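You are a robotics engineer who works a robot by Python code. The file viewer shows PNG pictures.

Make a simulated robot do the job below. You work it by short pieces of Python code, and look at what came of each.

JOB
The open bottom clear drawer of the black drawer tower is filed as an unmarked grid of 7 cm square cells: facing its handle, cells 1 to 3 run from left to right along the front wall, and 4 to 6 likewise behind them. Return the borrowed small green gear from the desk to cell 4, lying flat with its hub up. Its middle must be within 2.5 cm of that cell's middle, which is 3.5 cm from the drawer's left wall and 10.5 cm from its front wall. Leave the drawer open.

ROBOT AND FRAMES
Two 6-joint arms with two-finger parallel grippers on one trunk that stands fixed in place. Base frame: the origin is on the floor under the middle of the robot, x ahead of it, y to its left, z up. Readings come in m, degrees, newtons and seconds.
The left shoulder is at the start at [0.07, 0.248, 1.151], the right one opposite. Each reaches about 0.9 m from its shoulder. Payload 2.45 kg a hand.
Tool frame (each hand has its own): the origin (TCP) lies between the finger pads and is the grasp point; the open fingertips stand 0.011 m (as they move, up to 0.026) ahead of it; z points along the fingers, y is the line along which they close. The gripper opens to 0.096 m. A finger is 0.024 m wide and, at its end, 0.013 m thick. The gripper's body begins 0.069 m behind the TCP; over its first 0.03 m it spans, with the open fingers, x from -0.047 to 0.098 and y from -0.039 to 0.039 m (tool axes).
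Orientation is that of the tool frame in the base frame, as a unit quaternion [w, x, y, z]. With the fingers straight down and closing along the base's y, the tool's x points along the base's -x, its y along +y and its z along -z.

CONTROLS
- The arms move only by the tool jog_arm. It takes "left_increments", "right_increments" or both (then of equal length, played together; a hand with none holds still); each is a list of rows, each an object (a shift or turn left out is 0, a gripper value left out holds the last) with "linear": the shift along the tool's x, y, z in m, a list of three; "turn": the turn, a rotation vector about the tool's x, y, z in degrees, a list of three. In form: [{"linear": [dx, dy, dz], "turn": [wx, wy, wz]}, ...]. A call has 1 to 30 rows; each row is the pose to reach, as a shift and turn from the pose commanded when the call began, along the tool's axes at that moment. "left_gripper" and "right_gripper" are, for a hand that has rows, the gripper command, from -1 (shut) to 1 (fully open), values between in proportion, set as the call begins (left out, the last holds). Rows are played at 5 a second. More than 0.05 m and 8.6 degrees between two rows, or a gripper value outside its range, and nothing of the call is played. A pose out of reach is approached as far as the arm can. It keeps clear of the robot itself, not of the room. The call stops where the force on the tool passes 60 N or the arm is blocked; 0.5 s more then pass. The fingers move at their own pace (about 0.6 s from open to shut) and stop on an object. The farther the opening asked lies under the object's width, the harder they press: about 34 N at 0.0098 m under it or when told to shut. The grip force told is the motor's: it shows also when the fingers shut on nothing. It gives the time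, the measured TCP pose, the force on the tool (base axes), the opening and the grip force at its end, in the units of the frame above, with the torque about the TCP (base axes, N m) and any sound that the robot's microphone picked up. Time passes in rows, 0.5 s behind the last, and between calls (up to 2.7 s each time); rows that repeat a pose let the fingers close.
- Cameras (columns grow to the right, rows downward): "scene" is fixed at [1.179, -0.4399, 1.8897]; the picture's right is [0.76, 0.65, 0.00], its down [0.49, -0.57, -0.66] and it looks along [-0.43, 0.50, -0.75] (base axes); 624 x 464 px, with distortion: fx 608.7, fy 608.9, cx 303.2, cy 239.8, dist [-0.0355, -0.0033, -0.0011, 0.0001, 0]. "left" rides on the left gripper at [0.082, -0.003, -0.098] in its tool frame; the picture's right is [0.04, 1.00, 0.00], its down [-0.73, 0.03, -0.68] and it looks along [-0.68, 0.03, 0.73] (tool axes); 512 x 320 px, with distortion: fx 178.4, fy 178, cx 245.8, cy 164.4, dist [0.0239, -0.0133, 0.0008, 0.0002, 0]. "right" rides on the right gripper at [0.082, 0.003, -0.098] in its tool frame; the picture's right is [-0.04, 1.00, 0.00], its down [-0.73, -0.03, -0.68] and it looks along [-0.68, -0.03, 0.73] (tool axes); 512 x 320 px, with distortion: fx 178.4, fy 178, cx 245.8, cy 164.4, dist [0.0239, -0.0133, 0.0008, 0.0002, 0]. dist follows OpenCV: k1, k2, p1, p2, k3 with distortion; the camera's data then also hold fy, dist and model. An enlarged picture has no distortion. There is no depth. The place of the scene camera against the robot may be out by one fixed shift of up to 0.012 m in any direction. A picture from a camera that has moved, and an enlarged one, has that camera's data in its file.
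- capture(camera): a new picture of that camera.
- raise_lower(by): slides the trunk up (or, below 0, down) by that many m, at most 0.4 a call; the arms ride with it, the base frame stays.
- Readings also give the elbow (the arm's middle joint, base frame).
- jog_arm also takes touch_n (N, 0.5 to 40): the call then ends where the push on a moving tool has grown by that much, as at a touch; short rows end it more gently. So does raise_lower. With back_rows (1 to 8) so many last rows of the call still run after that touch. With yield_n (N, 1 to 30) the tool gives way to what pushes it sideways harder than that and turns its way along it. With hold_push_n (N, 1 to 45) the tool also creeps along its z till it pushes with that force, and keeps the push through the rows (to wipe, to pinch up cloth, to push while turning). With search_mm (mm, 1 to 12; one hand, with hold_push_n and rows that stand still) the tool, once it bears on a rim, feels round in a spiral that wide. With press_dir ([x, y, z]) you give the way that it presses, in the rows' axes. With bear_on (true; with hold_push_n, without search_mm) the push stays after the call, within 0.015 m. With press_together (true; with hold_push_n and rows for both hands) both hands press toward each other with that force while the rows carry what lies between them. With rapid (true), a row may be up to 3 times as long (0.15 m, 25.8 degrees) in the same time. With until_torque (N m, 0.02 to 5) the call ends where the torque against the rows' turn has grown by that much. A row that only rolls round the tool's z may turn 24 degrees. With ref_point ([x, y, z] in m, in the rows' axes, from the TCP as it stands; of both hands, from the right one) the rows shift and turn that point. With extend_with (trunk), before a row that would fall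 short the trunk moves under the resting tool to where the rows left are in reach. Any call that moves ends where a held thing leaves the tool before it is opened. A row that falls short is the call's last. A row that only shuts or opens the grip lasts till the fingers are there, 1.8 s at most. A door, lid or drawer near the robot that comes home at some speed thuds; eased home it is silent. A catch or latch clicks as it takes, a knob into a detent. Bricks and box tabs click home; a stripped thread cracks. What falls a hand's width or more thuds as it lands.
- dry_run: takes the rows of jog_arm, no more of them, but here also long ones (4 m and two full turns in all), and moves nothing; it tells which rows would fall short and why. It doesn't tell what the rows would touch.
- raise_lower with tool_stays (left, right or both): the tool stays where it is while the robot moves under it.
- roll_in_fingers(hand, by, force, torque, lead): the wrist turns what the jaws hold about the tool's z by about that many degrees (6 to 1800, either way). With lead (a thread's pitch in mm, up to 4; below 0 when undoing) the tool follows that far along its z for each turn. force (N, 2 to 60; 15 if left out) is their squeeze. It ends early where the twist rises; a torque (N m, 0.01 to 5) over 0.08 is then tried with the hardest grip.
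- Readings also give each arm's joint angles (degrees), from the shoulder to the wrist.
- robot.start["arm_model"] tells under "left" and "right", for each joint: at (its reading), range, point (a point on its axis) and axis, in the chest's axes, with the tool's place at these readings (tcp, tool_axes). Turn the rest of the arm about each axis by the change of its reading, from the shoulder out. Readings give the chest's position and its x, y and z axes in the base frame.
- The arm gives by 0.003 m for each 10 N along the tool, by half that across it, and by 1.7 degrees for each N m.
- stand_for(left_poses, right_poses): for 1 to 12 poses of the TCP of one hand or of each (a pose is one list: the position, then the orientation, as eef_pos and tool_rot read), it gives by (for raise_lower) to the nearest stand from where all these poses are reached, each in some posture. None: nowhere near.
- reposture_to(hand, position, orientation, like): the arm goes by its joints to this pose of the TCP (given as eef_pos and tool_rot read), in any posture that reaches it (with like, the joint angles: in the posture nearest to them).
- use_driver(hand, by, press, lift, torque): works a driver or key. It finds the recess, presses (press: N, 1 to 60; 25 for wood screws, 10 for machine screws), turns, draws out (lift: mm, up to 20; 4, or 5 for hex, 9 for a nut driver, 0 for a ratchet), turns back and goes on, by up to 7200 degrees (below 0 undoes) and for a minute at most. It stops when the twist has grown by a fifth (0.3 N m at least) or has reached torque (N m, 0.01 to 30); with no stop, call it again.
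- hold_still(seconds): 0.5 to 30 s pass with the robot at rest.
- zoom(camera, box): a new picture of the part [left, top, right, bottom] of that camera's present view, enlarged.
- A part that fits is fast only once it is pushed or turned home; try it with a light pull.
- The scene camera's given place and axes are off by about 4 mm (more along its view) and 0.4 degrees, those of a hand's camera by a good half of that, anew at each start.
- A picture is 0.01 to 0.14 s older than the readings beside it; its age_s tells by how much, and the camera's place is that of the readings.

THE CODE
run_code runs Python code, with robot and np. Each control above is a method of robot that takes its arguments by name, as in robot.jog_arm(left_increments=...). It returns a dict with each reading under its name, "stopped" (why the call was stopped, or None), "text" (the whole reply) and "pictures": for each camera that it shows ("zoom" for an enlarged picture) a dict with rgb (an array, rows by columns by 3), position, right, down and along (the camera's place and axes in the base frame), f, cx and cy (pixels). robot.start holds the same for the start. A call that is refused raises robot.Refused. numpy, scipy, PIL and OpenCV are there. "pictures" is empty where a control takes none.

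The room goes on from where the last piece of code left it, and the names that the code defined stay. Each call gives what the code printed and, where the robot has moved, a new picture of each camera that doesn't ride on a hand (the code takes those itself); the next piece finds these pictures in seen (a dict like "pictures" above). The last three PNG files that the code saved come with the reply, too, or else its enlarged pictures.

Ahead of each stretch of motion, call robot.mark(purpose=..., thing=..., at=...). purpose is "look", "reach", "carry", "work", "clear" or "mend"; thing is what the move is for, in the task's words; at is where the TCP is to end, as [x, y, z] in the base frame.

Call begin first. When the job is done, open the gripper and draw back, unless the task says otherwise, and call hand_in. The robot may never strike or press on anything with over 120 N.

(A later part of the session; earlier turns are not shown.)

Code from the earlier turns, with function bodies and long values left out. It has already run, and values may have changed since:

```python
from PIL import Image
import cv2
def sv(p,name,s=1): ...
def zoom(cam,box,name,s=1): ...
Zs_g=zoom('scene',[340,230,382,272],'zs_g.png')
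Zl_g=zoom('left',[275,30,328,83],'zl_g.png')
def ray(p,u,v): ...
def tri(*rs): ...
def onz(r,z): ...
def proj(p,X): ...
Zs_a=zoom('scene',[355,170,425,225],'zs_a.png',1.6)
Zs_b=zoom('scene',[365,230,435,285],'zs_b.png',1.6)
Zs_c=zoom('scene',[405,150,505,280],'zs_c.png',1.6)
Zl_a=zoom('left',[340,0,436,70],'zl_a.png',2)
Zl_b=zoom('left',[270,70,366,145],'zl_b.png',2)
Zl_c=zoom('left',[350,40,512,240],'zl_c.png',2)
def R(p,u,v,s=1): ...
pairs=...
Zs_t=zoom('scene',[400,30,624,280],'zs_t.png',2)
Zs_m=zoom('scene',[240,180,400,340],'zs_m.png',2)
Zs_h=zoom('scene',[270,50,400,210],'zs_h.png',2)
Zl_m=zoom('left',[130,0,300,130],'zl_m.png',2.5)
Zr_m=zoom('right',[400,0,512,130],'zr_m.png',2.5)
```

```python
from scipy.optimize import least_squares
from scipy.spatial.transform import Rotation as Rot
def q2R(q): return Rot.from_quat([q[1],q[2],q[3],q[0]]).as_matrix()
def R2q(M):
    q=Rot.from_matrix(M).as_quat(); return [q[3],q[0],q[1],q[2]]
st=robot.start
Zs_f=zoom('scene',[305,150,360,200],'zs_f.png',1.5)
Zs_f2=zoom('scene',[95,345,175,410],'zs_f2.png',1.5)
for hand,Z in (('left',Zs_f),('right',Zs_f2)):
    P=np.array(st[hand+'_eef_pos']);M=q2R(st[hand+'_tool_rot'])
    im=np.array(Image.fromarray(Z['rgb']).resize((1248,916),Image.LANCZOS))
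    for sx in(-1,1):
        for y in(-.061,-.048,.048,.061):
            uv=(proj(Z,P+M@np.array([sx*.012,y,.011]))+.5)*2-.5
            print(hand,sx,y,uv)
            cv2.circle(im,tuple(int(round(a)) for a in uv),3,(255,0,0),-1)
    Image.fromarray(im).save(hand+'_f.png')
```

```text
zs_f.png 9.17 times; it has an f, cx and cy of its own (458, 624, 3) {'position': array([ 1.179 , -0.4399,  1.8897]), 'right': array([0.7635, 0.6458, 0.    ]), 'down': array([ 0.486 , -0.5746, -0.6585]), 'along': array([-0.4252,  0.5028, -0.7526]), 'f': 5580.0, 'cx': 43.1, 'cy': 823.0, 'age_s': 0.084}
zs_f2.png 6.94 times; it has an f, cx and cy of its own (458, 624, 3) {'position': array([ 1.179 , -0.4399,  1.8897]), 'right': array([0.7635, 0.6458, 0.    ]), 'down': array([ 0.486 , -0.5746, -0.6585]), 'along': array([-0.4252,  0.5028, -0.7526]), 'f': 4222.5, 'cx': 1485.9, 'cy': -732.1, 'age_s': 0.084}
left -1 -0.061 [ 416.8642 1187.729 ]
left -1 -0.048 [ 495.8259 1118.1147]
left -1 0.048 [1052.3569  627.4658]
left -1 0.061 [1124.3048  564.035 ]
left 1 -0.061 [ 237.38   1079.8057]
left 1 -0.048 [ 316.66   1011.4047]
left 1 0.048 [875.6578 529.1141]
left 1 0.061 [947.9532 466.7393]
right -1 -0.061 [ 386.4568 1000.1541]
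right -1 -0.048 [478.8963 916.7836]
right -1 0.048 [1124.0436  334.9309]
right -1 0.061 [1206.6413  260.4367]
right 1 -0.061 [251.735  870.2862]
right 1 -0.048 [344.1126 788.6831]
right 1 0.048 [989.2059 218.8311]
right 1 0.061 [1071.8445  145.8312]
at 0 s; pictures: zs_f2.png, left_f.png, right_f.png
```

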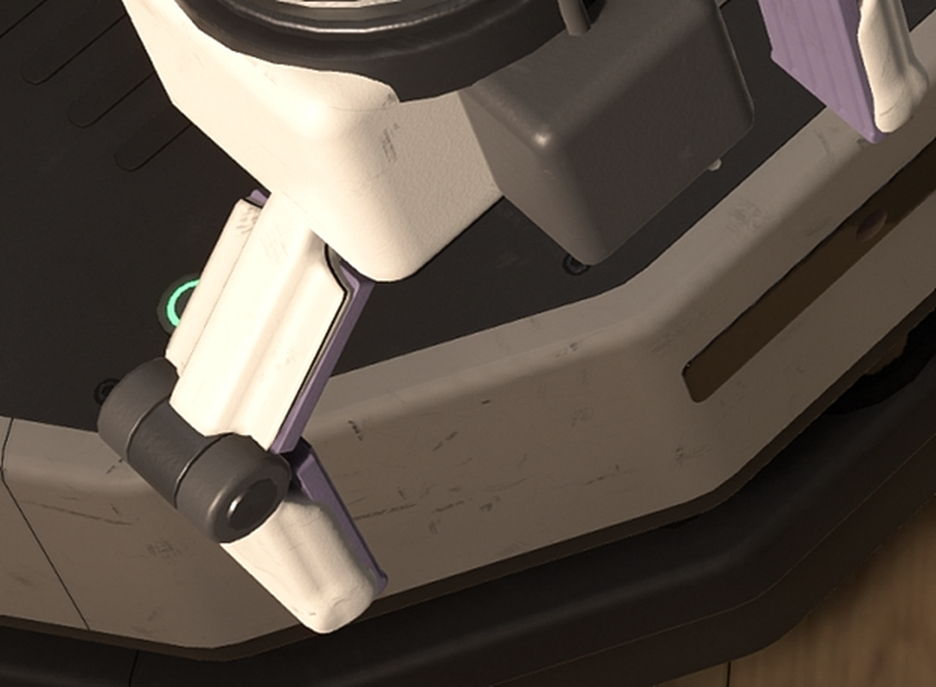

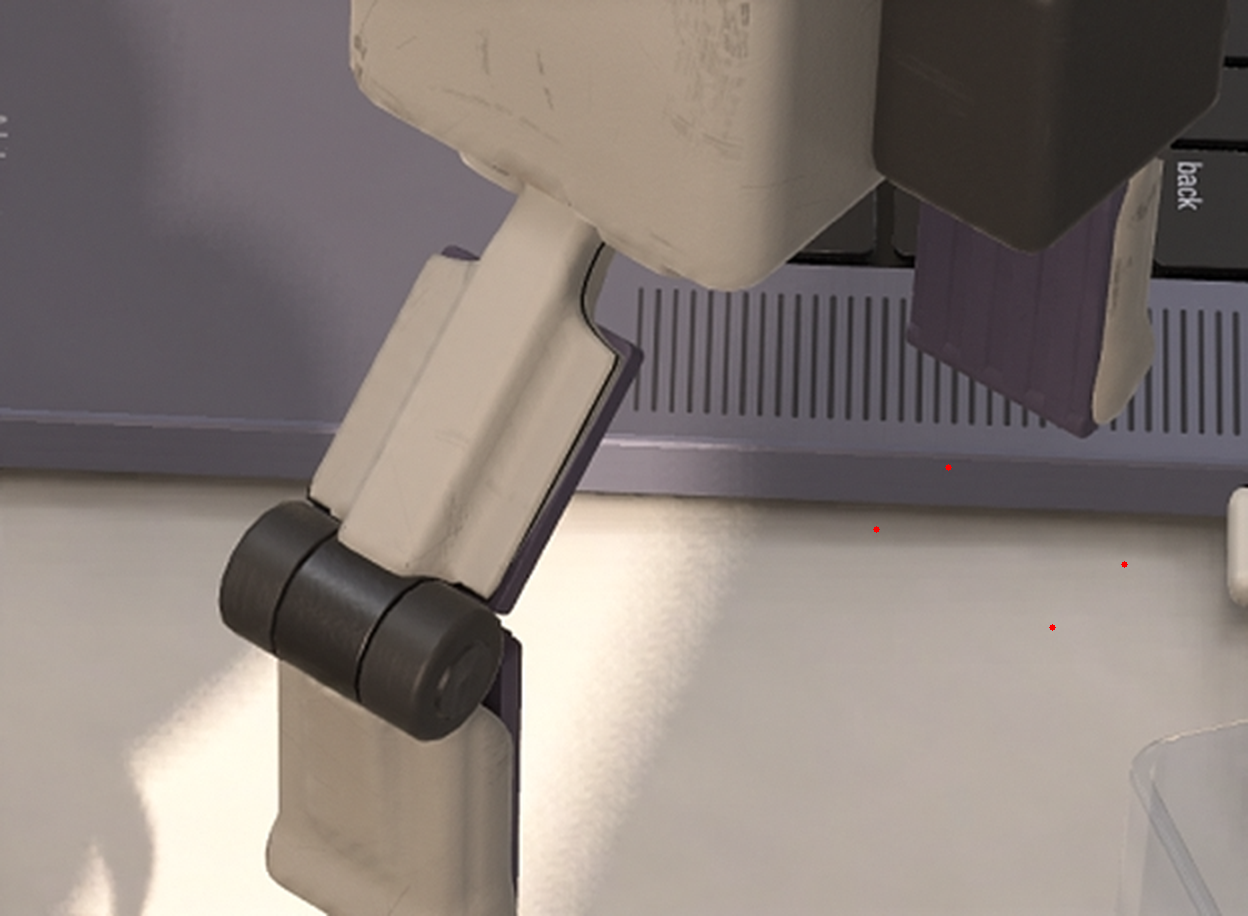

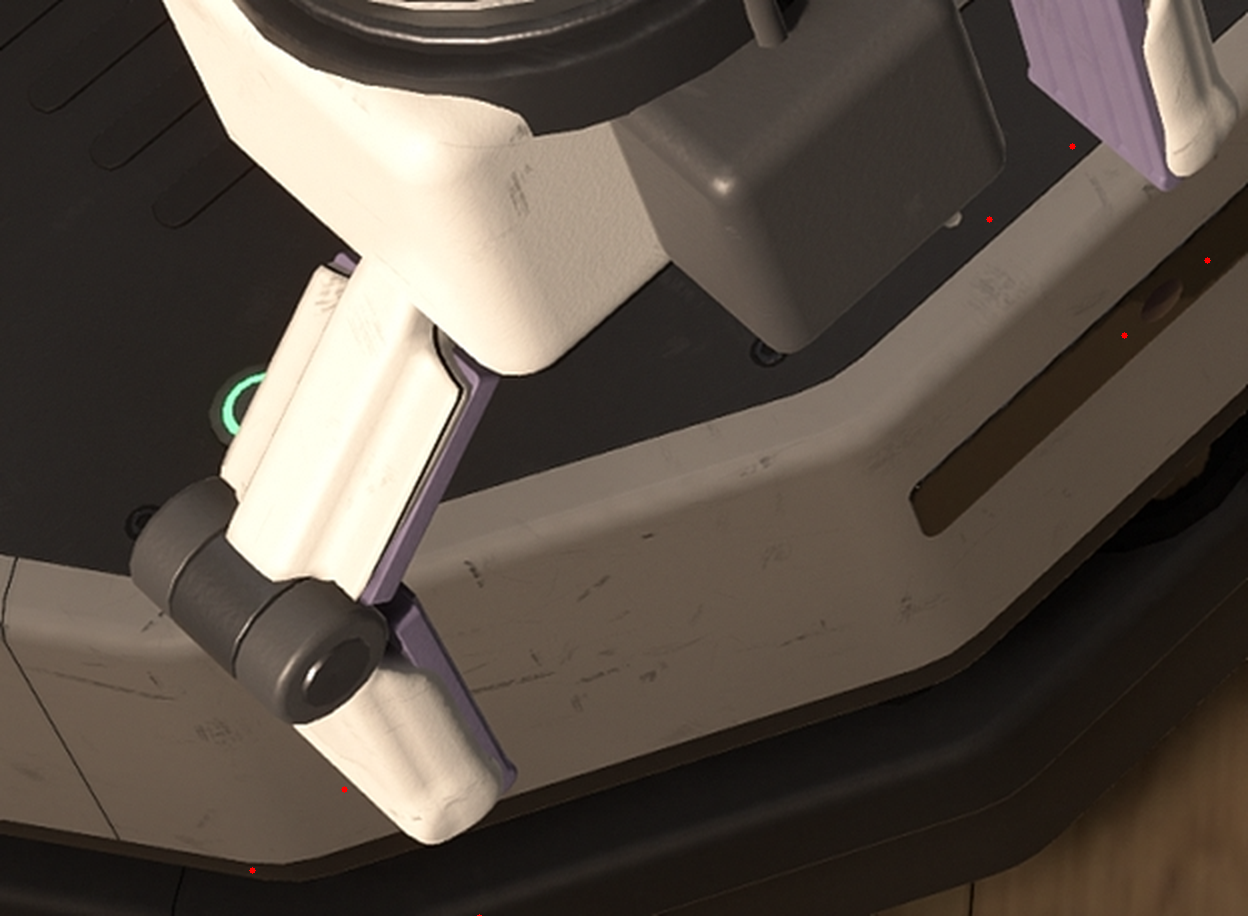

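```python
def O(cam,p,u,v,s=1,w=1): return (cam,p,(u+.5)/s-.5,(v+.5)/s-.5,w)
obs={
'gear':[O('s',Zs_g,316,199.5),O('l',Zl_g,264,171.5)],
'handleL':[O('s',Zs_a,217,631,1.6),O('l',Zl_a,139,449,2)],
'handleR':[O('s',Zs_b,246,151,1.6),O('l',Zl_b,454,146,2)],
'towerFLfoot':[O('s',Zs_a,828,347,1.6),O('l',Zl_a,775,535,2)],
'h2L':[O('s',Zs_c,408,150,1.6,.5),O('l',Zl_c,533,278,2,.5)],
'h2R':[O('s',Zs_c,492,280,1.6,.5),O('l',Zl_c,394,369,2,.5)],
'h3R':[O('s',Zs_c,536,117,1.6,.5),O('l',Zl_c,491,474,2,.5)],
'ygear':[O('s',Zs_m,370,791,2),O('l',Zl_m,282,230,2.5),O('r',Zr_m,548,308,2.5)],
'yc1':[O('s',Zs_m,565,777,2),O('l',Zl_m,438,480,2.5),O('r',Zr_m,598,545,2.5)],
'yc2':[O('s',Zs_m,654,733,2),O('l',Zl_m,558,525,2.5),O('r',Zr_m,681,581,2.5)],
'yc3':[O('s',Zs_m,710,808,2),O('l',Zl_m,533,629,2.5),O('r',Zr_m,558,686,2.5)],
'yc4':[O('s',Zs_m,620,853,2),O('l',Zl_m,421,590,2.5),O('r',Zr_m,483,653,2.5)],
'bc1':[O('s',Zs_m,498,540,2),O('l',Zl_m,627,137,2.5),O('r',Zr_m,1128,173,2.5)],
'bc2':[O('s',Zs_m,597,520,2),O('l',Zl_m,743,246,2.5),O('r',Zr_m,1148,277,2.5)],
'bc3':[O('s',Zs_m,575,449,2),O('l',Zl_m,827,113,2.5)],
'bb1':[O('s',Zs_m,502,599,2),O('r',Zr_m,957,168,2.5)],
'bb2':[O('s',Zs_m,596,581,2),O('r',Zr_m,982,261,2.5)],
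'rc1':[O('s',Zs_m,630,403,2),O('l',Zl_m,945,131,2.5)],
'rc2':[O('s',Zs_m,634,332,2),O('l',Zl_m,1074,20,2.5)],
'binFRb':[O('s',Zs_t,681,583,2,.3),O('l',Zl_c,339,607,2,.3)],
'topFL':[O('s',Zs_a,107,280,1.6,.3),O('l',Zl_a,590,92,2,.3)],
'botFL':[O('s',Zs_a,80,545,1.6,.3),O('l',Zl_a,350,80,2,.3)],
'topFR':[O('s',Zs_b,420,345,1.6,.3),O('l',Zl_b,275,420,2,.3)],
'botFR':[O('s',Zs_b,375,595,1.6,.3),O('l',Zl_b,230,295,2,.3)],
}
def toolpt(hand,v): return np.array(st[hand+'_eef_pos'])+q2R(st[hand+'_tool_rot'])@np.array(v)
known=[(toolpt('left',[.012,.048,.011]),O('s',Zs_f,906,340,2)),(toolpt('left',[-.012,.048,.011]),O('s',Zs_f,1084,438,2)),
(toolpt('right',[.012,.048,.011]),O('s',Zs_f2,1028,76,2)),(toolpt('right',[-.012,.048,.011]),O('s',Zs_f2,1165,192,2)),
(toolpt('right',[-.012,-.048,.011]),O('s',Zs_f2,519,777,2))]
def adj(p,c):
    # c: shift (cam axes), rot (cam axes)
    M=np.array([p['right'],p['down'],p['along']]).T
    q=dict(p); q['position']=np.array(p['position'])+M@c[:3]
    M2=M@Rot.from_rotvec(c[3:]).as_matrix()
    q['right'],q['down'],q['along']=M2.T
    return q
def BA(obs,known,groups=(),verbose=True):
    names=list(obs)
    X0=np.array([tri(*[ray(o[1],o[2],o[3]) for o in obs[n]])[0] for n in names])
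    ci={'s':0,'l':1,'r':2}
    sig={'s':.0006,'l':.002,'r':.002}
    def res(x):
        C=x[:18].reshape(3,6);X=x[18:].reshape(-1,3);r=[]
        for n,P in zip(names,X):
            for c,p,u,v,w in obs[n]:
                r+=list((proj(adj(p,C[ci[c]]),P)-[u,v])/p['f']/sig[c]*w)
        for P,(c,p,u,v,w) in known:
            r+=list((proj(adj(p,C[ci[c]]),P)-[u,v])/p['f']/(.0012 if c=='s' else .006)*w)
        for g in groups:
            z=np.array([X[names.index(n)][2] for n in g]); r+=list((z-z.mean())/.0005)
        r+=list(C[0,:3]/.008)+list(C[0,3:]/np.radians(.4))
        for i in(1,2): r+=list(C[i,:3]/.0022)+list(C[i,3:]/np.radians(.25))
        return np.array(r)
    s=least_squares(res,np.r_[np.zeros(18),X0.ravel()],x_scale=.001)
    C=s.x[:18].reshape(3,6);X=dict(zip(names,s.x[18:].reshape(-1,3)))
    if verbose:
        print('cost',s.cost,len(s.fun),np.abs(s.fun).max()); print(C[:,:3],np.degrees(C[:,3:]))
        for n in names: print(n,X[n])
    return dict(zip('slr',C)),X
groups=[['yc1','yc2','yc3','yc4'],['bc1','bc2','bc3'],['rc1','rc2'],['bb1','bb2','towerFLfoot'],['handleL','handleR'],['h2L','h2R'],['topFL','topFR'],['botFL','botFR']]
C,X=BA(obs,known,groups)
```

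```text
cost 7.5067917553008625 158 1.5255646870563941
[[-0.0049  0.0069  0.0023]
 [ 0.0001 -0.0005 -0.0013]
 [ 0.0001  0.0003 -0.0007]] [[-0.6102  0.0602  0.1613]
 [ 0.1013 -0.1994  0.083 ]
 [ 0.0406  0.186   0.0564]]
gear [0.6795 0.3628 0.7546]
handleL [0.6531 0.4239 0.7957]
handleR [0.7204 0.3802 0.7957]
towerFLfoot [0.6733 0.6093 0.7393]
h2L [0.7453 0.5669 0.884 ]
h2R [0.8134 0.5228 0.8841]
h3R [0.8127 0.5243 0.9744]
ygear [0.6545 0.0804 0.755 ]
yc1 [0.7176 0.1213 0.7792]
yc2 [0.7308 0.1586 0.7792]
yc3 [0.7681 0.1449 0.779 ]
yc4 [0.7544 0.1082 0.7792]
bc1 [0.6263 0.1907 0.7793]
bc2 [0.65   0.2224 0.7792]
bc3 [0.6194 0.2456 0.7793]
bb1 [0.6266 0.1915 0.7394]
bb2 [0.6501 0.2225 0.7392]
rc1 [0.622  0.278  0.7803]
rc2 [0.5984 0.3091 0.7802]
binFRb [0.8815 0.4546 1.0158]
topFL [0.5971 0.4644 0.8208]
botFL [0.5975 0.4617 0.7504]
topFR [0.7787 0.345  0.8209]
botFR [0.7782 0.3453 0.7504]
at 0 s; pictures: none, as the robot has not moved
```

```python
Zs_hl=zoom('scene',[280,60,390,200],'zs_hl.png',2)
Zs_hr=zoom('scene',[60,260,200,410],'zs_hr.png',2)
Zs_cl=zoom('scene',[285,98,335,140],'zs_cl.png',2)
```

```text
zs_hl.png 3.26 times; it has an f, cx and cy of its own (458, 624, 3) {'position': array([ 1.179 , -0.4399,  1.8897]), 'right': array([0.7635, 0.6458, 0.    ]), 'down': array([ 0.486 , -0.5746, -0.6585]), 'along': array([-0.4252,  0.5028, -0.7526]), 'f': 1986.6, 'cx': 207.8, 'cy': 588.2, 'age_s': 0.084}
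zs_hr.png 3.02 times; it has an f, cx and cy of its own (458, 624, 3) {'position': array([ 1.179 , -0.4399,  1.8897]), 'right': array([0.7635, 0.6458, 0.    ]), 'down': array([ 0.486 , -0.5746, -0.6585]), 'along': array([-0.4252,  0.5028, -0.7526]), 'f': 1839.3, 'cx': 839.0, 'cy': -61.2, 'age_s': 0.084}
zs_cl.png 10.88 times; it has an f, cx and cy of its own (458, 624, 3) {'position': array([ 1.179 , -0.4399,  1.8897]), 'right': array([0.7635, 0.6458, 0.    ]), 'down': array([ 0.486 , -0.5746, -0.6585]), 'along': array([-0.4252,  0.5028, -0.7526]), 'f': 6622.1, 'cx': 237.8, 'cy': 1543.7, 'age_s': 0.084}
at 0 s; pictures: zs_hl.png, zs_hr.png, zs_cl.png
```

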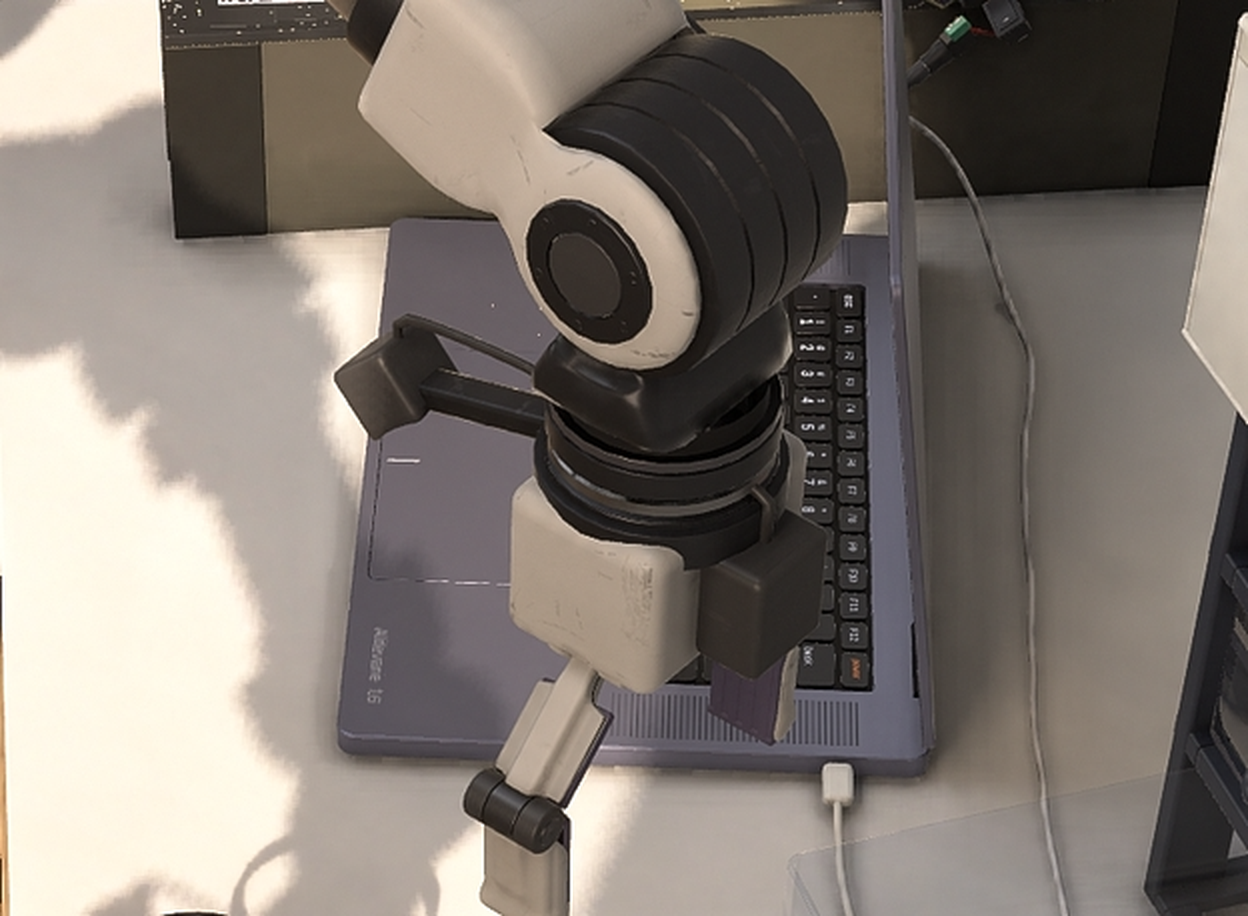

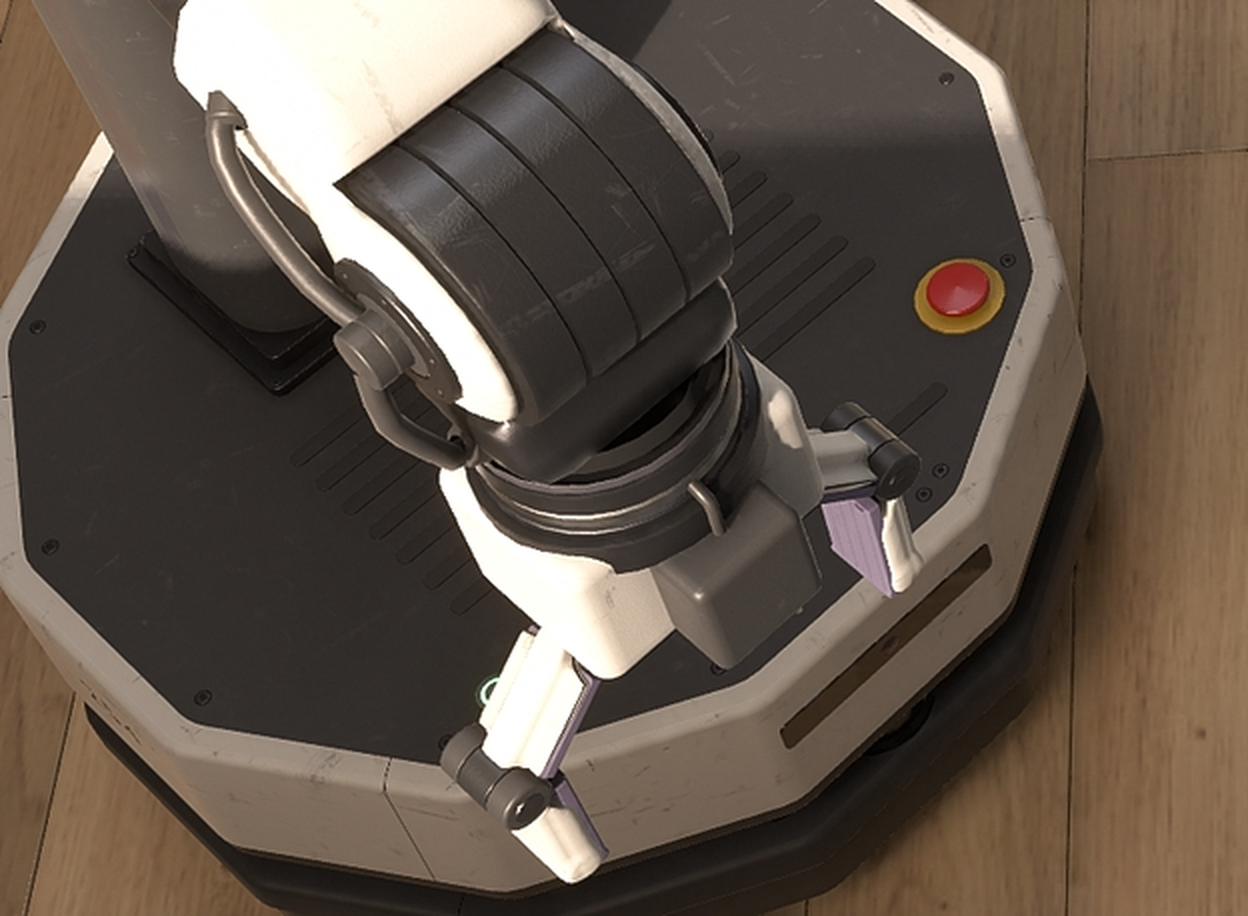

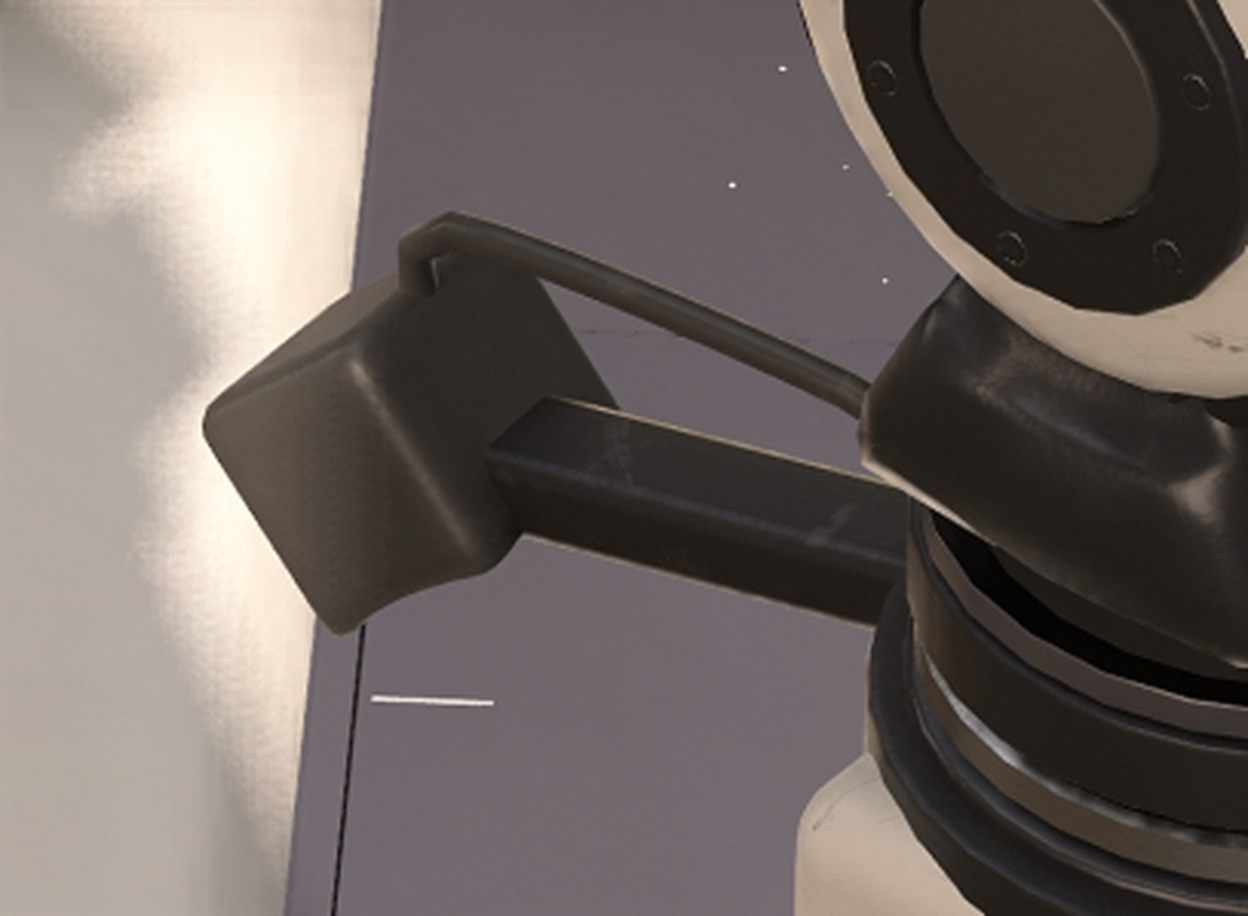

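```python
def RA(cam,p,u,v,s=1): return R(adj(p,C[cam]),u,v,s)
def in_tool(hand,r):
    P=np.array(st[hand+'_eef_pos']);M=q2R(st[hand+'_tool_rot']); return M.T@(r[0]-P),M.T@r[1]
def onplane(r,ax,val):
    o,d=r; return o+d*(val-o[ax])/d[ax]
for yy in(-.015,-.018):
  print('cam corners y=',yy)
  for uv in[(203,420),(338,636),(480,572),(352,350)]:
    print(onplane(in_tool('left',RA('s',Zs_cl,*uv,2)),1,yy))
print('knuckle',tri(in_tool('left',RA('s',Zs_f,462,680,2)),in_tool('right',RA('s',Zs_f2,337,672,2))))
print('knuckle+y',onplane(in_tool('right',RA('s',Zs_hr,903,476,2)),0,-.013))
print('blackbox bottom',tri(in_tool('left',RA('s',Zs_hl,753,679,2)),in_tool('right',RA('s',Zs_hr,728,669,2))))
print('blackbox top',tri(in_tool('left',RA('s',Zs_hl,757,585,2)),in_tool('right',RA('s',Zs_hr,698,596,2))))
print('body bottom',tri(in_tool('left',RA('s',Zs_hl,645,694,2)),in_tool('right',RA('s',Zs_hr,610,679,2))))
print('wrist cap',onplane(in_tool('left',RA('s',Zs_hl,585,275,2)),0,0))
print('wrist rim',onplane(in_tool('left',RA('s',Zs_hl,701,310,2)),1,-.04),onplane(in_tool('left',RA('s',Zs_hl,640,368,2)),1,-.04))
print('right cable cap',onplane(in_tool('right',RA('s',Zs_hr,355,360,2)),0,0))
# drawer edges (top rim at z=.821)
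zt=.821
fw=[onz(RA('s',Zs_a,*uv,1.6),zt) for uv in[(108,305),(215,510),(330,728)]]+[onz(RA('s',Zs_b,*uv,1.6),zt) for uv in[(235,5),(320,170),(395,315)]]
lw=[onz(RA('s',Zs_a,*uv,1.6),zt) for uv in[(130,271),(520,184),(870,108)]]
lw2=[onz(RA('l',Zl_a,*uv,2),zt) for uv in[(602,102),(740,316),(875,527)]]
fw2=[onz(RA('l',Zl_a,*uv,2),zt) for uv in[(452,199),(340,320)]]+[onz(RA('l',Zl_b,*uv,2),zt) for uv in[(324,352),(500,170)]]
rw=[onz(RA('s',Zs_b,*uv,1.6),zt) for uv in[(450,341),(990,212)]]
def line(P):
    P=np.array(P)[:,:2];m=P.mean(0);d=np.linalg.svd(P-m)[2][0];return m,d
for n,P in dict(fw=fw,fw2=fw2,lw=lw,lw2=lw2,rw=rw).items():
    m,d=line(P);print(n,m,np.degrees(np.arctan2(d[1],d[0]))%180)
m1,d1=line(fw+fw2);m2,d2=line(lw+lw2)
t=np.linalg.solve(np.c_[d1,-d2],m2-m1);FL=np.r_[m1+t[0]*d1,0];print('FL',FL)
U=np.r_[d1*np.sign(d1[0]),0];V=np.cross([0,0,1],U);print(U,V)
def uvz(P): P=np.array(P)-FL; return np.array([P@U,P@V,P[2]])
def W(u,v,z): return FL+u*U+v*V+np.array([0,0,z])
for n in X: print(n,uvz(X[n]))
print('rw',[uvz(p) for p in rw])
zb=X['binFRb'][2]
print('binFLb',uvz(onz(RA('s',Zs_t,473,300,2),zb)))
for z in(1.13,1.14,1.15):print('bintop',uvz(onz(RA('s',Zs_t,733,404,2),z)),uvz(onz(RA('s',Zs_t,505,125,2),z)))
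print('laptop corner',uvz(onz(RA('s',Zs_h,885,738,2),.74)),onz(RA('s',Zs_h,885,738,2),.74),uvz(onz(RA('s',Zs_h,378,716,2),.74)))
print('handle bar',uvz(onz(RA('s',Zs_g,372,50),.7957)))
# gear
zg=X['gear'][2]
a,b=onz(RA('s',Zs_g,274,200),zg),onz(RA('s',Zs_g,357.5,200),zg);print('hub d',np.linalg.norm(a-b))
a,b=onz(RA('s',Zs_g,242,225),zg-.007),onz(RA('s',Zs_g,385,215),zg-.007);print('gear d',np.linalg.norm(a-b))
Zs_g2=zoom('scene',[351,242,372,260],'zs_g2.png',1.5)
Zs_lap=zoom('scene',[280,0,460,190],'zs_lap.png',2)
```

```text
cam corners y= -0.015
[ 0.1056 -0.015  -0.1071]
[ 0.0907 -0.015  -0.0916]
[ 0.0748 -0.015  -0.1066]
[ 0.0888 -0.015  -0.1229]
cam corners y= -0.018
[ 0.103  -0.018  -0.1103]
[ 0.0881 -0.018  -0.0948]
[ 0.0723 -0.018  -0.1098]
[ 0.0862 -0.018  -0.1259]
knuckle (array([-0.0123, -0.0609, -0.0344]), [0.0004, 0.0004])
knuckle+y [-0.013   0.0621 -0.0359]
blackbox bottom (array([-0.0451, -0.0145, -0.0789]), [0.0005, 0.0005])
blackbox top (array([-0.0435, -0.0139, -0.1113]), [0.0005, 0.0005])
body bottom (array([-0.0225, -0.0334, -0.0735]), [0.0004, 0.0004])
wrist cap [ 0.     -0.0386 -0.206 ]
wrist rim [-0.0371 -0.04   -0.2141] [-0.0196 -0.04   -0.1876]
right cable cap [-0.     -0.0469 -0.2068]
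fw [0.6949 0.3972] 147.12630490886937
fw2 [0.6794 0.4062] 147.12796064388235
lw [0.6408 0.5303] 57.01132343864727
lw2 [0.6268 0.5117] 57.14823596709504
rw [0.8092 0.3902] 56.64410680555526
FL [0.5949 0.4613 0.    ]
[ 0.8403 -0.5422  0.    ] [ 0.5422  0.8403 -0.    ]
gear [ 0.1245 -0.0369  0.7546]
handleL [0.0692 0.0002 0.7957]
handleR [ 0.1495 -0.0001  0.7957]
towerFLfoot [-0.0143  0.1668  0.7393]
h2L [0.0692 0.1703 0.884 ]
h2R [0.1503 0.1701 0.8841]
h3R [0.1489 0.171  0.9744]
ygear [ 0.2567 -0.2878  0.755 ]
yc1 [ 0.2875 -0.2192  0.7792]
yc2 [ 0.2783 -0.1807  0.7792]
yc3 [ 0.3171 -0.172   0.779 ]
yc4 [ 0.3255 -0.2102  0.7792]
bc1 [ 0.1731 -0.2103  0.7793]
bc2 [ 0.1759 -0.1708  0.7792]
bc3 [ 0.1376 -0.1679  0.7793]
bb1 [ 0.173  -0.2095  0.7394]
bb2 [ 0.1759 -0.1708  0.7392]
rc1 [ 0.1221 -0.1393  0.7803]
rc2 [ 0.0855 -0.126   0.7802]
binFRb [0.2445 0.1498 1.0158]
topFL [0.0002 0.0038 0.8208]
botFL [0.002  0.0017 0.7504]
topFR [0.2175 0.002  0.8209]
botFR [0.2169 0.0019 0.7504]
rw [array([0.2182, 0.0068, 0.821 ]), array([0.2191, 0.1061, 0.821 ])]
binFLb [-0.0236  0.1443  1.0158]
bintop [0.2296 0.1604 1.13  ] [-0.0411  0.1549  1.13  ]
bintop [0.2396 0.1523 1.14  ] [-0.0275  0.147   1.14  ]
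bintop [0.2496 0.1443 1.15  ] [-0.0139  0.139   1.15  ]
laptop corner [-0.1009  0.1051  0.74  ] [0.5671 0.6043 0.74  ] [-0.1863 -0.1201  0.74  ]
handle bar [ 0.1197 -0.0252  0.7957]
hub d 0.018474270791098972
gear d 0.03205979682659733
zs_g2.png 15.05 times; it has an f, cx and cy of its own (458, 624, 3) {'position': array([ 1.179 , -0.4399,  1.8897]), 'right': array([0.7635, 0.6458, 0.    ]), 'down': array([ 0.486 , -0.5746, -0.6585]), 'along': array([-0.4252,  0.5028, -0.7526]), 'f': 9160.5, 'cx': -565.5, 'cy': 60.4, 'age_s': 0.084}
zs_lap.png 2.39 times; it has an f, cx and cy of its own (458, 624, 3) {'position': array([ 1.179 , -0.4399,  1.8897]), 'right': array([0.7635, 0.6458, 0.    ]), 'down': array([ 0.486 , -0.5746, -0.6585]), 'along': array([-0.4252,  0.5028, -0.7526]), 'f': 1456.6, 'cx': 150.9, 'cy': 577.4, 'age_s': 0.084}
at 0 s; pictures: zs_g2.png, zs_lap.png
```

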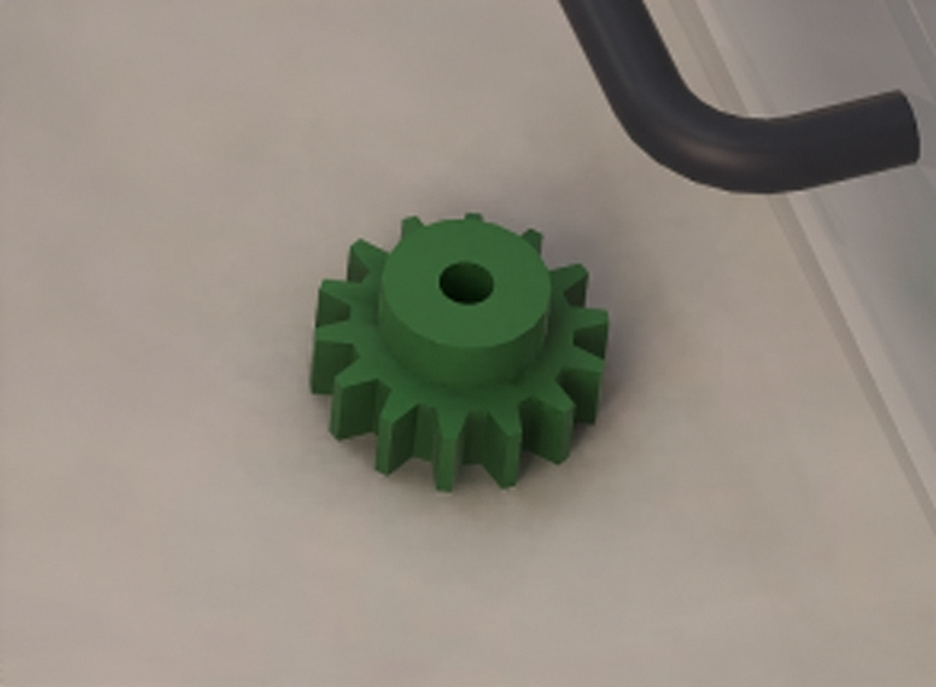

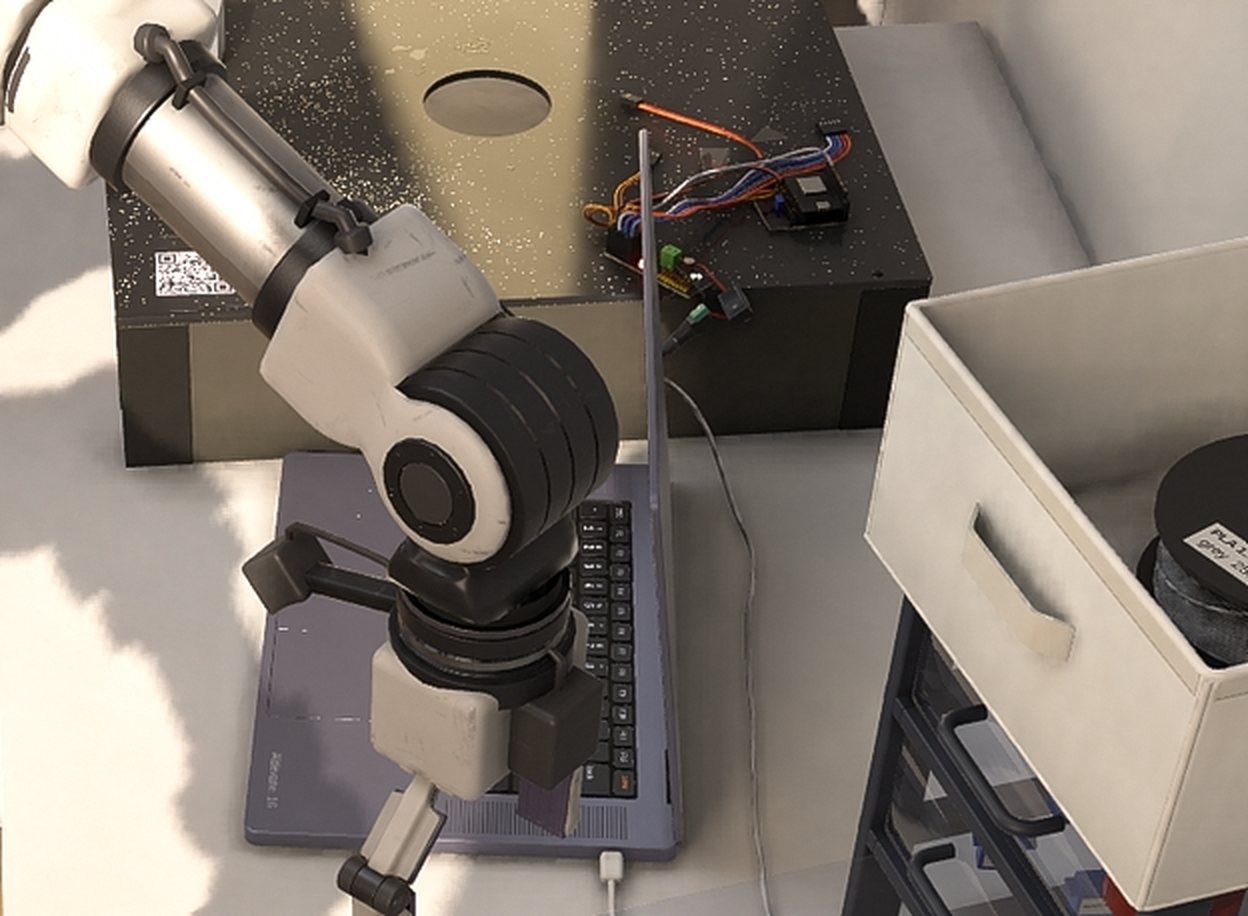

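```python
from scipy.spatial.transform import Slerp
def ori(a,t):
    a,t=np.radians([a,t]); h=-V*np.cos(a)+U*np.sin(a)
    zz=np.array([0,0,1.])
    x=h*np.cos(t)-zz*np.sin(t); z=-h*np.sin(t)-zz*np.cos(t)
    return np.c_[x,np.cross(z,x),z]
TILT=18
Mg=ori(0,TILT); Mp=ori(30,TILT)
TIP=.0255
gear=X['gear'].copy(); ZT=.7392
tipz=ZT+.0015+.012*np.sin(np.radians(TILT))
Pg=np.r_[gear[:2],tipz]-TIP*Mg[:,2]
Ppre=Pg-.08*Mg[:,2]
Pp=W(.042,.107,tipz+.015)-TIP*Mp[:,2]
cur=st
def pose(r): return np.array(r['left_eef_pos']),q2R(r['left_tool_rot'])
def rows(poses,base=None):
    P0,M0=base if base is not None else pose(cur)
    return [dict(linear=[float(a) for a in M0.T@(P-P0)],turn=[float(a) for a in np.degrees(Rot.from_matrix(M0.T@M).as_rotvec())]) for P,M in poses]
print(Pg,Ppre,Pp)
d=robot.dry_run(left_increments=rows([(Ppre,Mg),(Pg,Mg),(Pg+[0,0,.11]-.03*V,Mg),(Pp+[0,0,.09]-.02*V,Mp),(Pp,Mp)]))
print(d['text'])
# FK/IK for clearance of the arm
am=st['arm_model']['left']
def fk(q):
    Mx=np.eye(3);t=np.zeros(3);pts=[]
    for i in range(7):
        p=np.array(am['point'][i]);a=np.array(am['axis'][i]);pts.append(Mx@p+t)
        Ri=Rot.from_rotvec(a*np.radians(q[i]-am['at'][i])).as_matrix()
        t=t+Mx@(p-Ri@p);Mx=Mx@Ri
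    CA=np.array(st['chest axes']).T;cp=np.array(st['chest position'])
    return cp+CA@(Mx@np.array(am['tcp'])+t),CA@Mx@np.array(am['tool_axes']).T,[cp+CA@p for p in pts]
def ik(P,M,q0):
    f=lambda q:np.r_[fk(q)[0]-P,.2*Rot.from_matrix(M.T@fk(q)[1]).as_rotvec(),1e-6*(q-q0)]
    return least_squares(f,q0).x
q=np.array(am['at'])
for P,M in[(Ppre,Mg),(Pg,Mg),(Pp+[0,0,.09]-.02*V,Mp),(Pp,Mp)]:
    q=ik(P,M,q);pts=fk(q)[2];print(q.round(1),'elbow',uvz(pts[3]),'wrist',uvz(pts[5]))
for z in(.9,.94,.98):print('screen top',uvz(onz(RA('s',Zs_lap,655,510,2),z)))
```

```text
[0.6752 0.3562 0.7687] [0.6618 0.3354 0.8447] [0.6878 0.5206 0.7837]
every row is in reach
[114.5   4.2   0.   79.6 -35.5 -28.4  83.7] elbow [-0.0427 -0.2489  1.2788] wrist [ 0.1246 -0.1334  1.0412]
[103.    6.1  -0.   68.8 -35.5 -27.   82. ] elbow [-0.035  -0.2293  1.2054] wrist [ 0.1246 -0.1086  0.9652]
[108.4  19.3  -0.   54.9 -30.4 -49.7  87.7] elbow [-0.1018 -0.1716  1.234 ] wrist [0.078  0.0249 1.0702]
[ 92.   19.   -0.   36.9 -22.7 -50.4  82.1] elbow [-0.0921 -0.1682  1.1333] wrist [0.078  0.0449 0.9802]
screen top [-0.2118  0.1223  0.9   ]
screen top [-0.1633  0.0991  0.94  ]
screen top [-0.1147  0.076   0.98  ]
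at 0 s; pictures: scene
```

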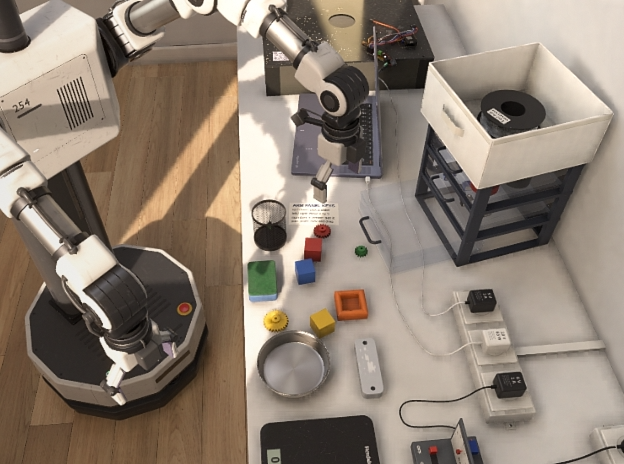

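```python
def bez(ctrl,s):
    c=[np.array(p,float) for p in ctrl]
    while len(c)>1: c=[(1-s)*a+s*b for a,b in zip(c,c[1:])]
    return c[0]
def path(ctrl,M0,M1,n,r0=0,r1=1):
    sl=Slerp([0,1],Rot.from_matrix([M0,M1]));out=[]
    for i in range(1,n+1):
        t=i/n;s=(1-np.cos(np.pi*t))/2
        tr=np.clip((t-r0)/(r1-r0),0,1);sr=(1-np.cos(np.pi*tr))/2
        out.append((bez(ctrl,s),sl(sr).as_matrix()))
    return out
def g(w): return 2*w/.096-1
P0,M0=pose(cur)
ps=path([P0,Ppre-.09*Mg[:,2],Ppre],M0,Mg,13)
robot.mark(purpose='reach',thing='small green gear',at=[float(a) for a in Pg])
cur=robot.jog_arm(left_increments=rows(ps),left_gripper=g(.052))
print(cur['text'])
P,M=pose(cur);print(P-Ppre,np.degrees(Rot.from_matrix(Mg.T@M).as_rotvec()))
L1=robot.capture(camera='left')['pictures']['left'];sv(L1,'l1.png',2)
uv=proj(L1,gear);print(uv)
Zl1=zoom('left',[170,70,330,190],'zl1.png',2.5)
```

```text
time: 3.8
left_eef_pos: [0.6598, 0.3353, 0.8455]
left_tool_rot: [0.139, -0.47, 0.868, 0.075]
left_ft_force: [0.6, -0.8, -0.3]
left_wrist_torque: [-0.01, 0.0, -0.03]
left_finger_gap: 0.0525
left_finger_force: 0.1
left_joint angles: [115.9, 4.2, 0.0, 82.1, -37.6, -27.4, 85.7]
left_elbow: [0.4218, 0.2782, 1.2865]
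right_eef_pos: [0.6791, -0.249, 1.0098]
right_tool_rot: [-0.001, 0.0, 1.0, 0.0]
right_ft_force: [0.3, -0.6, -0.5]
right_wrist_torque: [0.0, -0.02, -0.04]
right_finger_gap: 0.096
right_finger_force: 0.1
right_joint angles: [126.6, 0.0, 0.0, 66.9, 0.0, -59.6, 0.0]
right_elbow: [0.3911, -0.2471, 1.3477]
left joints allow a turn about the tool's z of: [250.0, -90.0]
trunk travel left (down, up): [-0.635, 0.205]
chest position: [0.0056, -0.0002, 1.1515]
chest axes: [[1.0, 0.0, -0.0049], [0.0, 1.0, -0.0002], [0.0049, 0.0002, 1.0]]
[-0.002  -0.0001  0.0008] [ 0.1195 -0.1816  0.2807]
[244.4052 102.8151]
zl1.png 2.67 times; it has an f, cx and cy of its own (320, 512, 3) {'position': array([0.6037, 0.2423, 0.9138]), 'right': array([-0.859 ,  0.5118, -0.0115]), 'down': array([0.2406, 0.4236, 0.8733]), 'along': array([ 0.4519,  0.7475, -0.487 ]), 'f': 476.4, 'cx': 244.9, 'cy': 251.5, 'age_s': 0.048}
at 4 s; pictures: scene, l1.png, zl1.png
```

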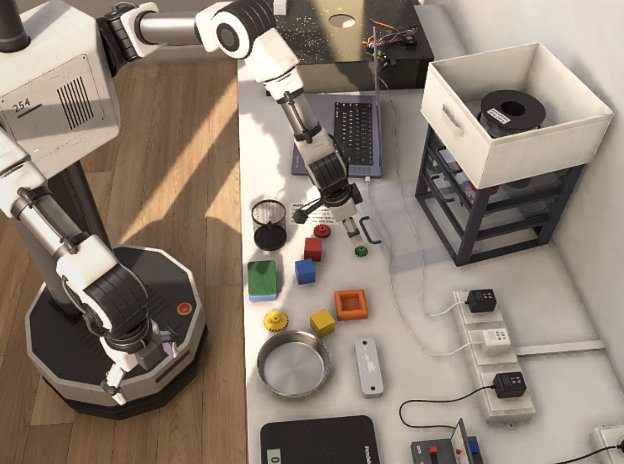

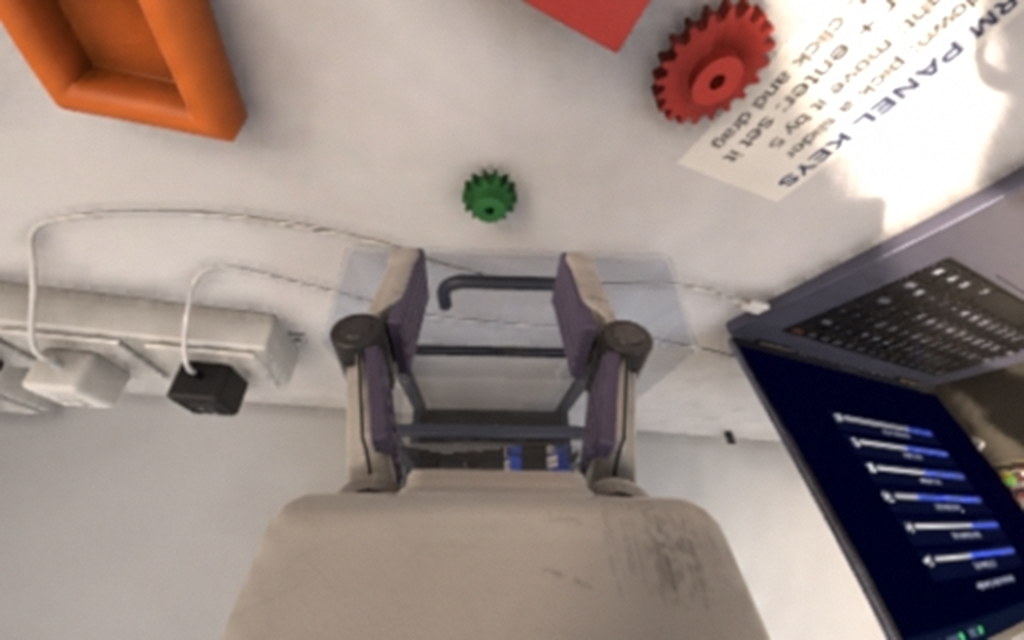

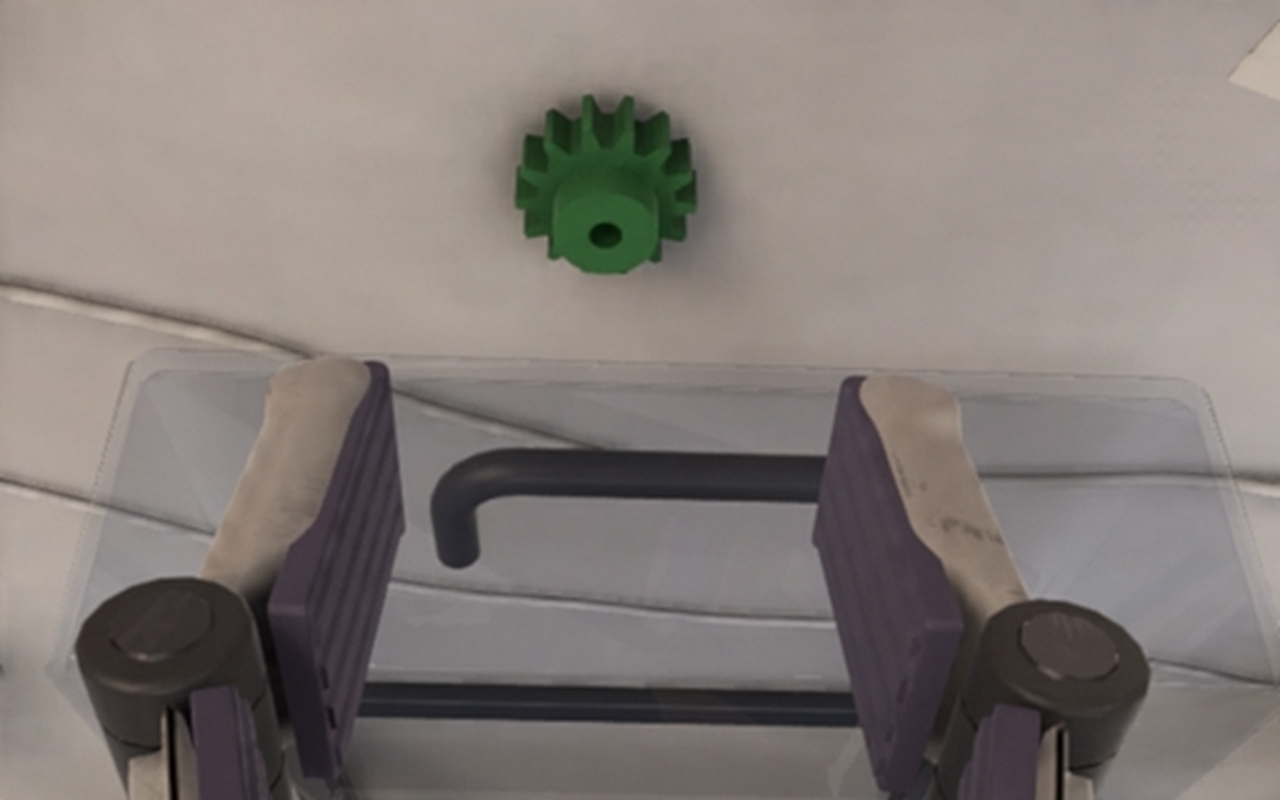

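```python
Zl1b=zoom('left',[270,0,400,110],'zl1b.png',2.5)
Zs_f3=zoom('scene',[335,205,385,260],'zs_f3.png',2)
obs['gear'].append(O('l',Zl1,605,235.5,2.5))
obs['handleR'].append(O('l',Zl1,458,552,2.5))
obs['rc1'].append(O('l',L1,617,53,2,.5))
C,X=BA(obs,known,groups)
P,M=pose(cur)
def it(r): return M.T@(r[0]-P),M.T@r[1]
for uv,x in[((387,364),.012),((843,379),.012),((404,530),-.012),((812,542),-.012)]:
    print(onplane(it(RA('l',Zl1,*uv,2.5)),0,x))
for uv in[(77,645),(1149,675)]: print('knuckle',onplane(it(RA('l',Zl1,*uv,2.5)),0,.012))
print(uvz(X['gear']),M.T@(X['gear']-P))
print('bar',M.T@(W(.12,-.0252,.7957)-P))
```

```text
zl1b.png 2.90 times; it has an f, cx and cy of its own (320, 512, 3) {'position': array([0.6037, 0.2423, 0.9138]), 'right': array([-0.859 ,  0.5118, -0.0115]), 'down': array([0.2406, 0.4236, 0.8733]), 'along': array([ 0.4519,  0.7475, -0.487 ]), 'f': 517.6, 'cx': -1.6, 'cy': 476.9, 'age_s': 0.048}
zs_f3.png 8.34 times; it has an f, cx and cy of its own (458, 624, 3) {'position': array([ 1.179 , -0.4399,  1.8897]), 'right': array([0.7635, 0.6458, 0.    ]), 'down': array([ 0.486 , -0.5746, -0.6585]), 'along': array([-0.4252,  0.5028, -0.7526]), 'f': 5073.6, 'cx': -161.8, 'cy': 289.8, 'age_s': 0.092}
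cost 947.8239656612978 164 17.220787738867035
[[ 0.0199  0.0156  0.0023]
 [-0.017  -0.0147 -0.0043]
 [-0.0006  0.0005 -0.0015]] [[-0.1608 -1.2089  0.8626]
 [-1.6213  0.9932  0.6238]
 [ 0.3929  0.2858  0.2531]]
gear [0.6809 0.3472 0.7603]
handleL [0.6499 0.4139 0.7988]
handleR [0.721  0.3657 0.7981]
towerFLfoot [0.6695 0.5953 0.749 ]
h2L [0.7413 0.5607 0.8849]
h2R [0.8103 0.5164 0.8851]
h3R [0.8106 0.5203 0.9741]
ygear [0.6522 0.0775 0.7607]
yc1 [0.714  0.1167 0.7848]
yc2 [0.7269 0.1532 0.7848]
yc3 [0.7638 0.1397 0.7845]
yc4 [0.7503 0.1038 0.7845]
bc1 [0.6242 0.1838 0.7875]
bc2 [0.6473 0.2145 0.7874]
bc3 [0.6174 0.237  0.7878]
bb1 [0.624  0.1833 0.7491]
bb2 [0.6471 0.2138 0.7489]
rc1 [0.614  0.2742 0.804 ]
rc2 [0.5973 0.2948 0.8021]
binFRb [0.8816 0.4487 1.0168]
topFL [0.594  0.4518 0.8251]
botFL [0.5958 0.448  0.7593]
topFR [0.7749 0.3363 0.8251]
botFR [0.7741 0.3355 0.7593]
[ 0.012  -0.0434  0.0408]
[0.012  0.0151 0.0403]
[-0.012  -0.0427  0.0368]
[-0.012   0.0144  0.0361]
knuckle [ 0.012  -0.0671 -0.0103]
knuckle [ 0.012   0.0372 -0.012 ]
[ 0.1341 -0.0492  0.7603] [ 0.0062 -0.0111  0.0877]
bar [-0.0277  0.0032  0.0615]
at 4 s; pictures: zl1b.png, zs_f3.png
```

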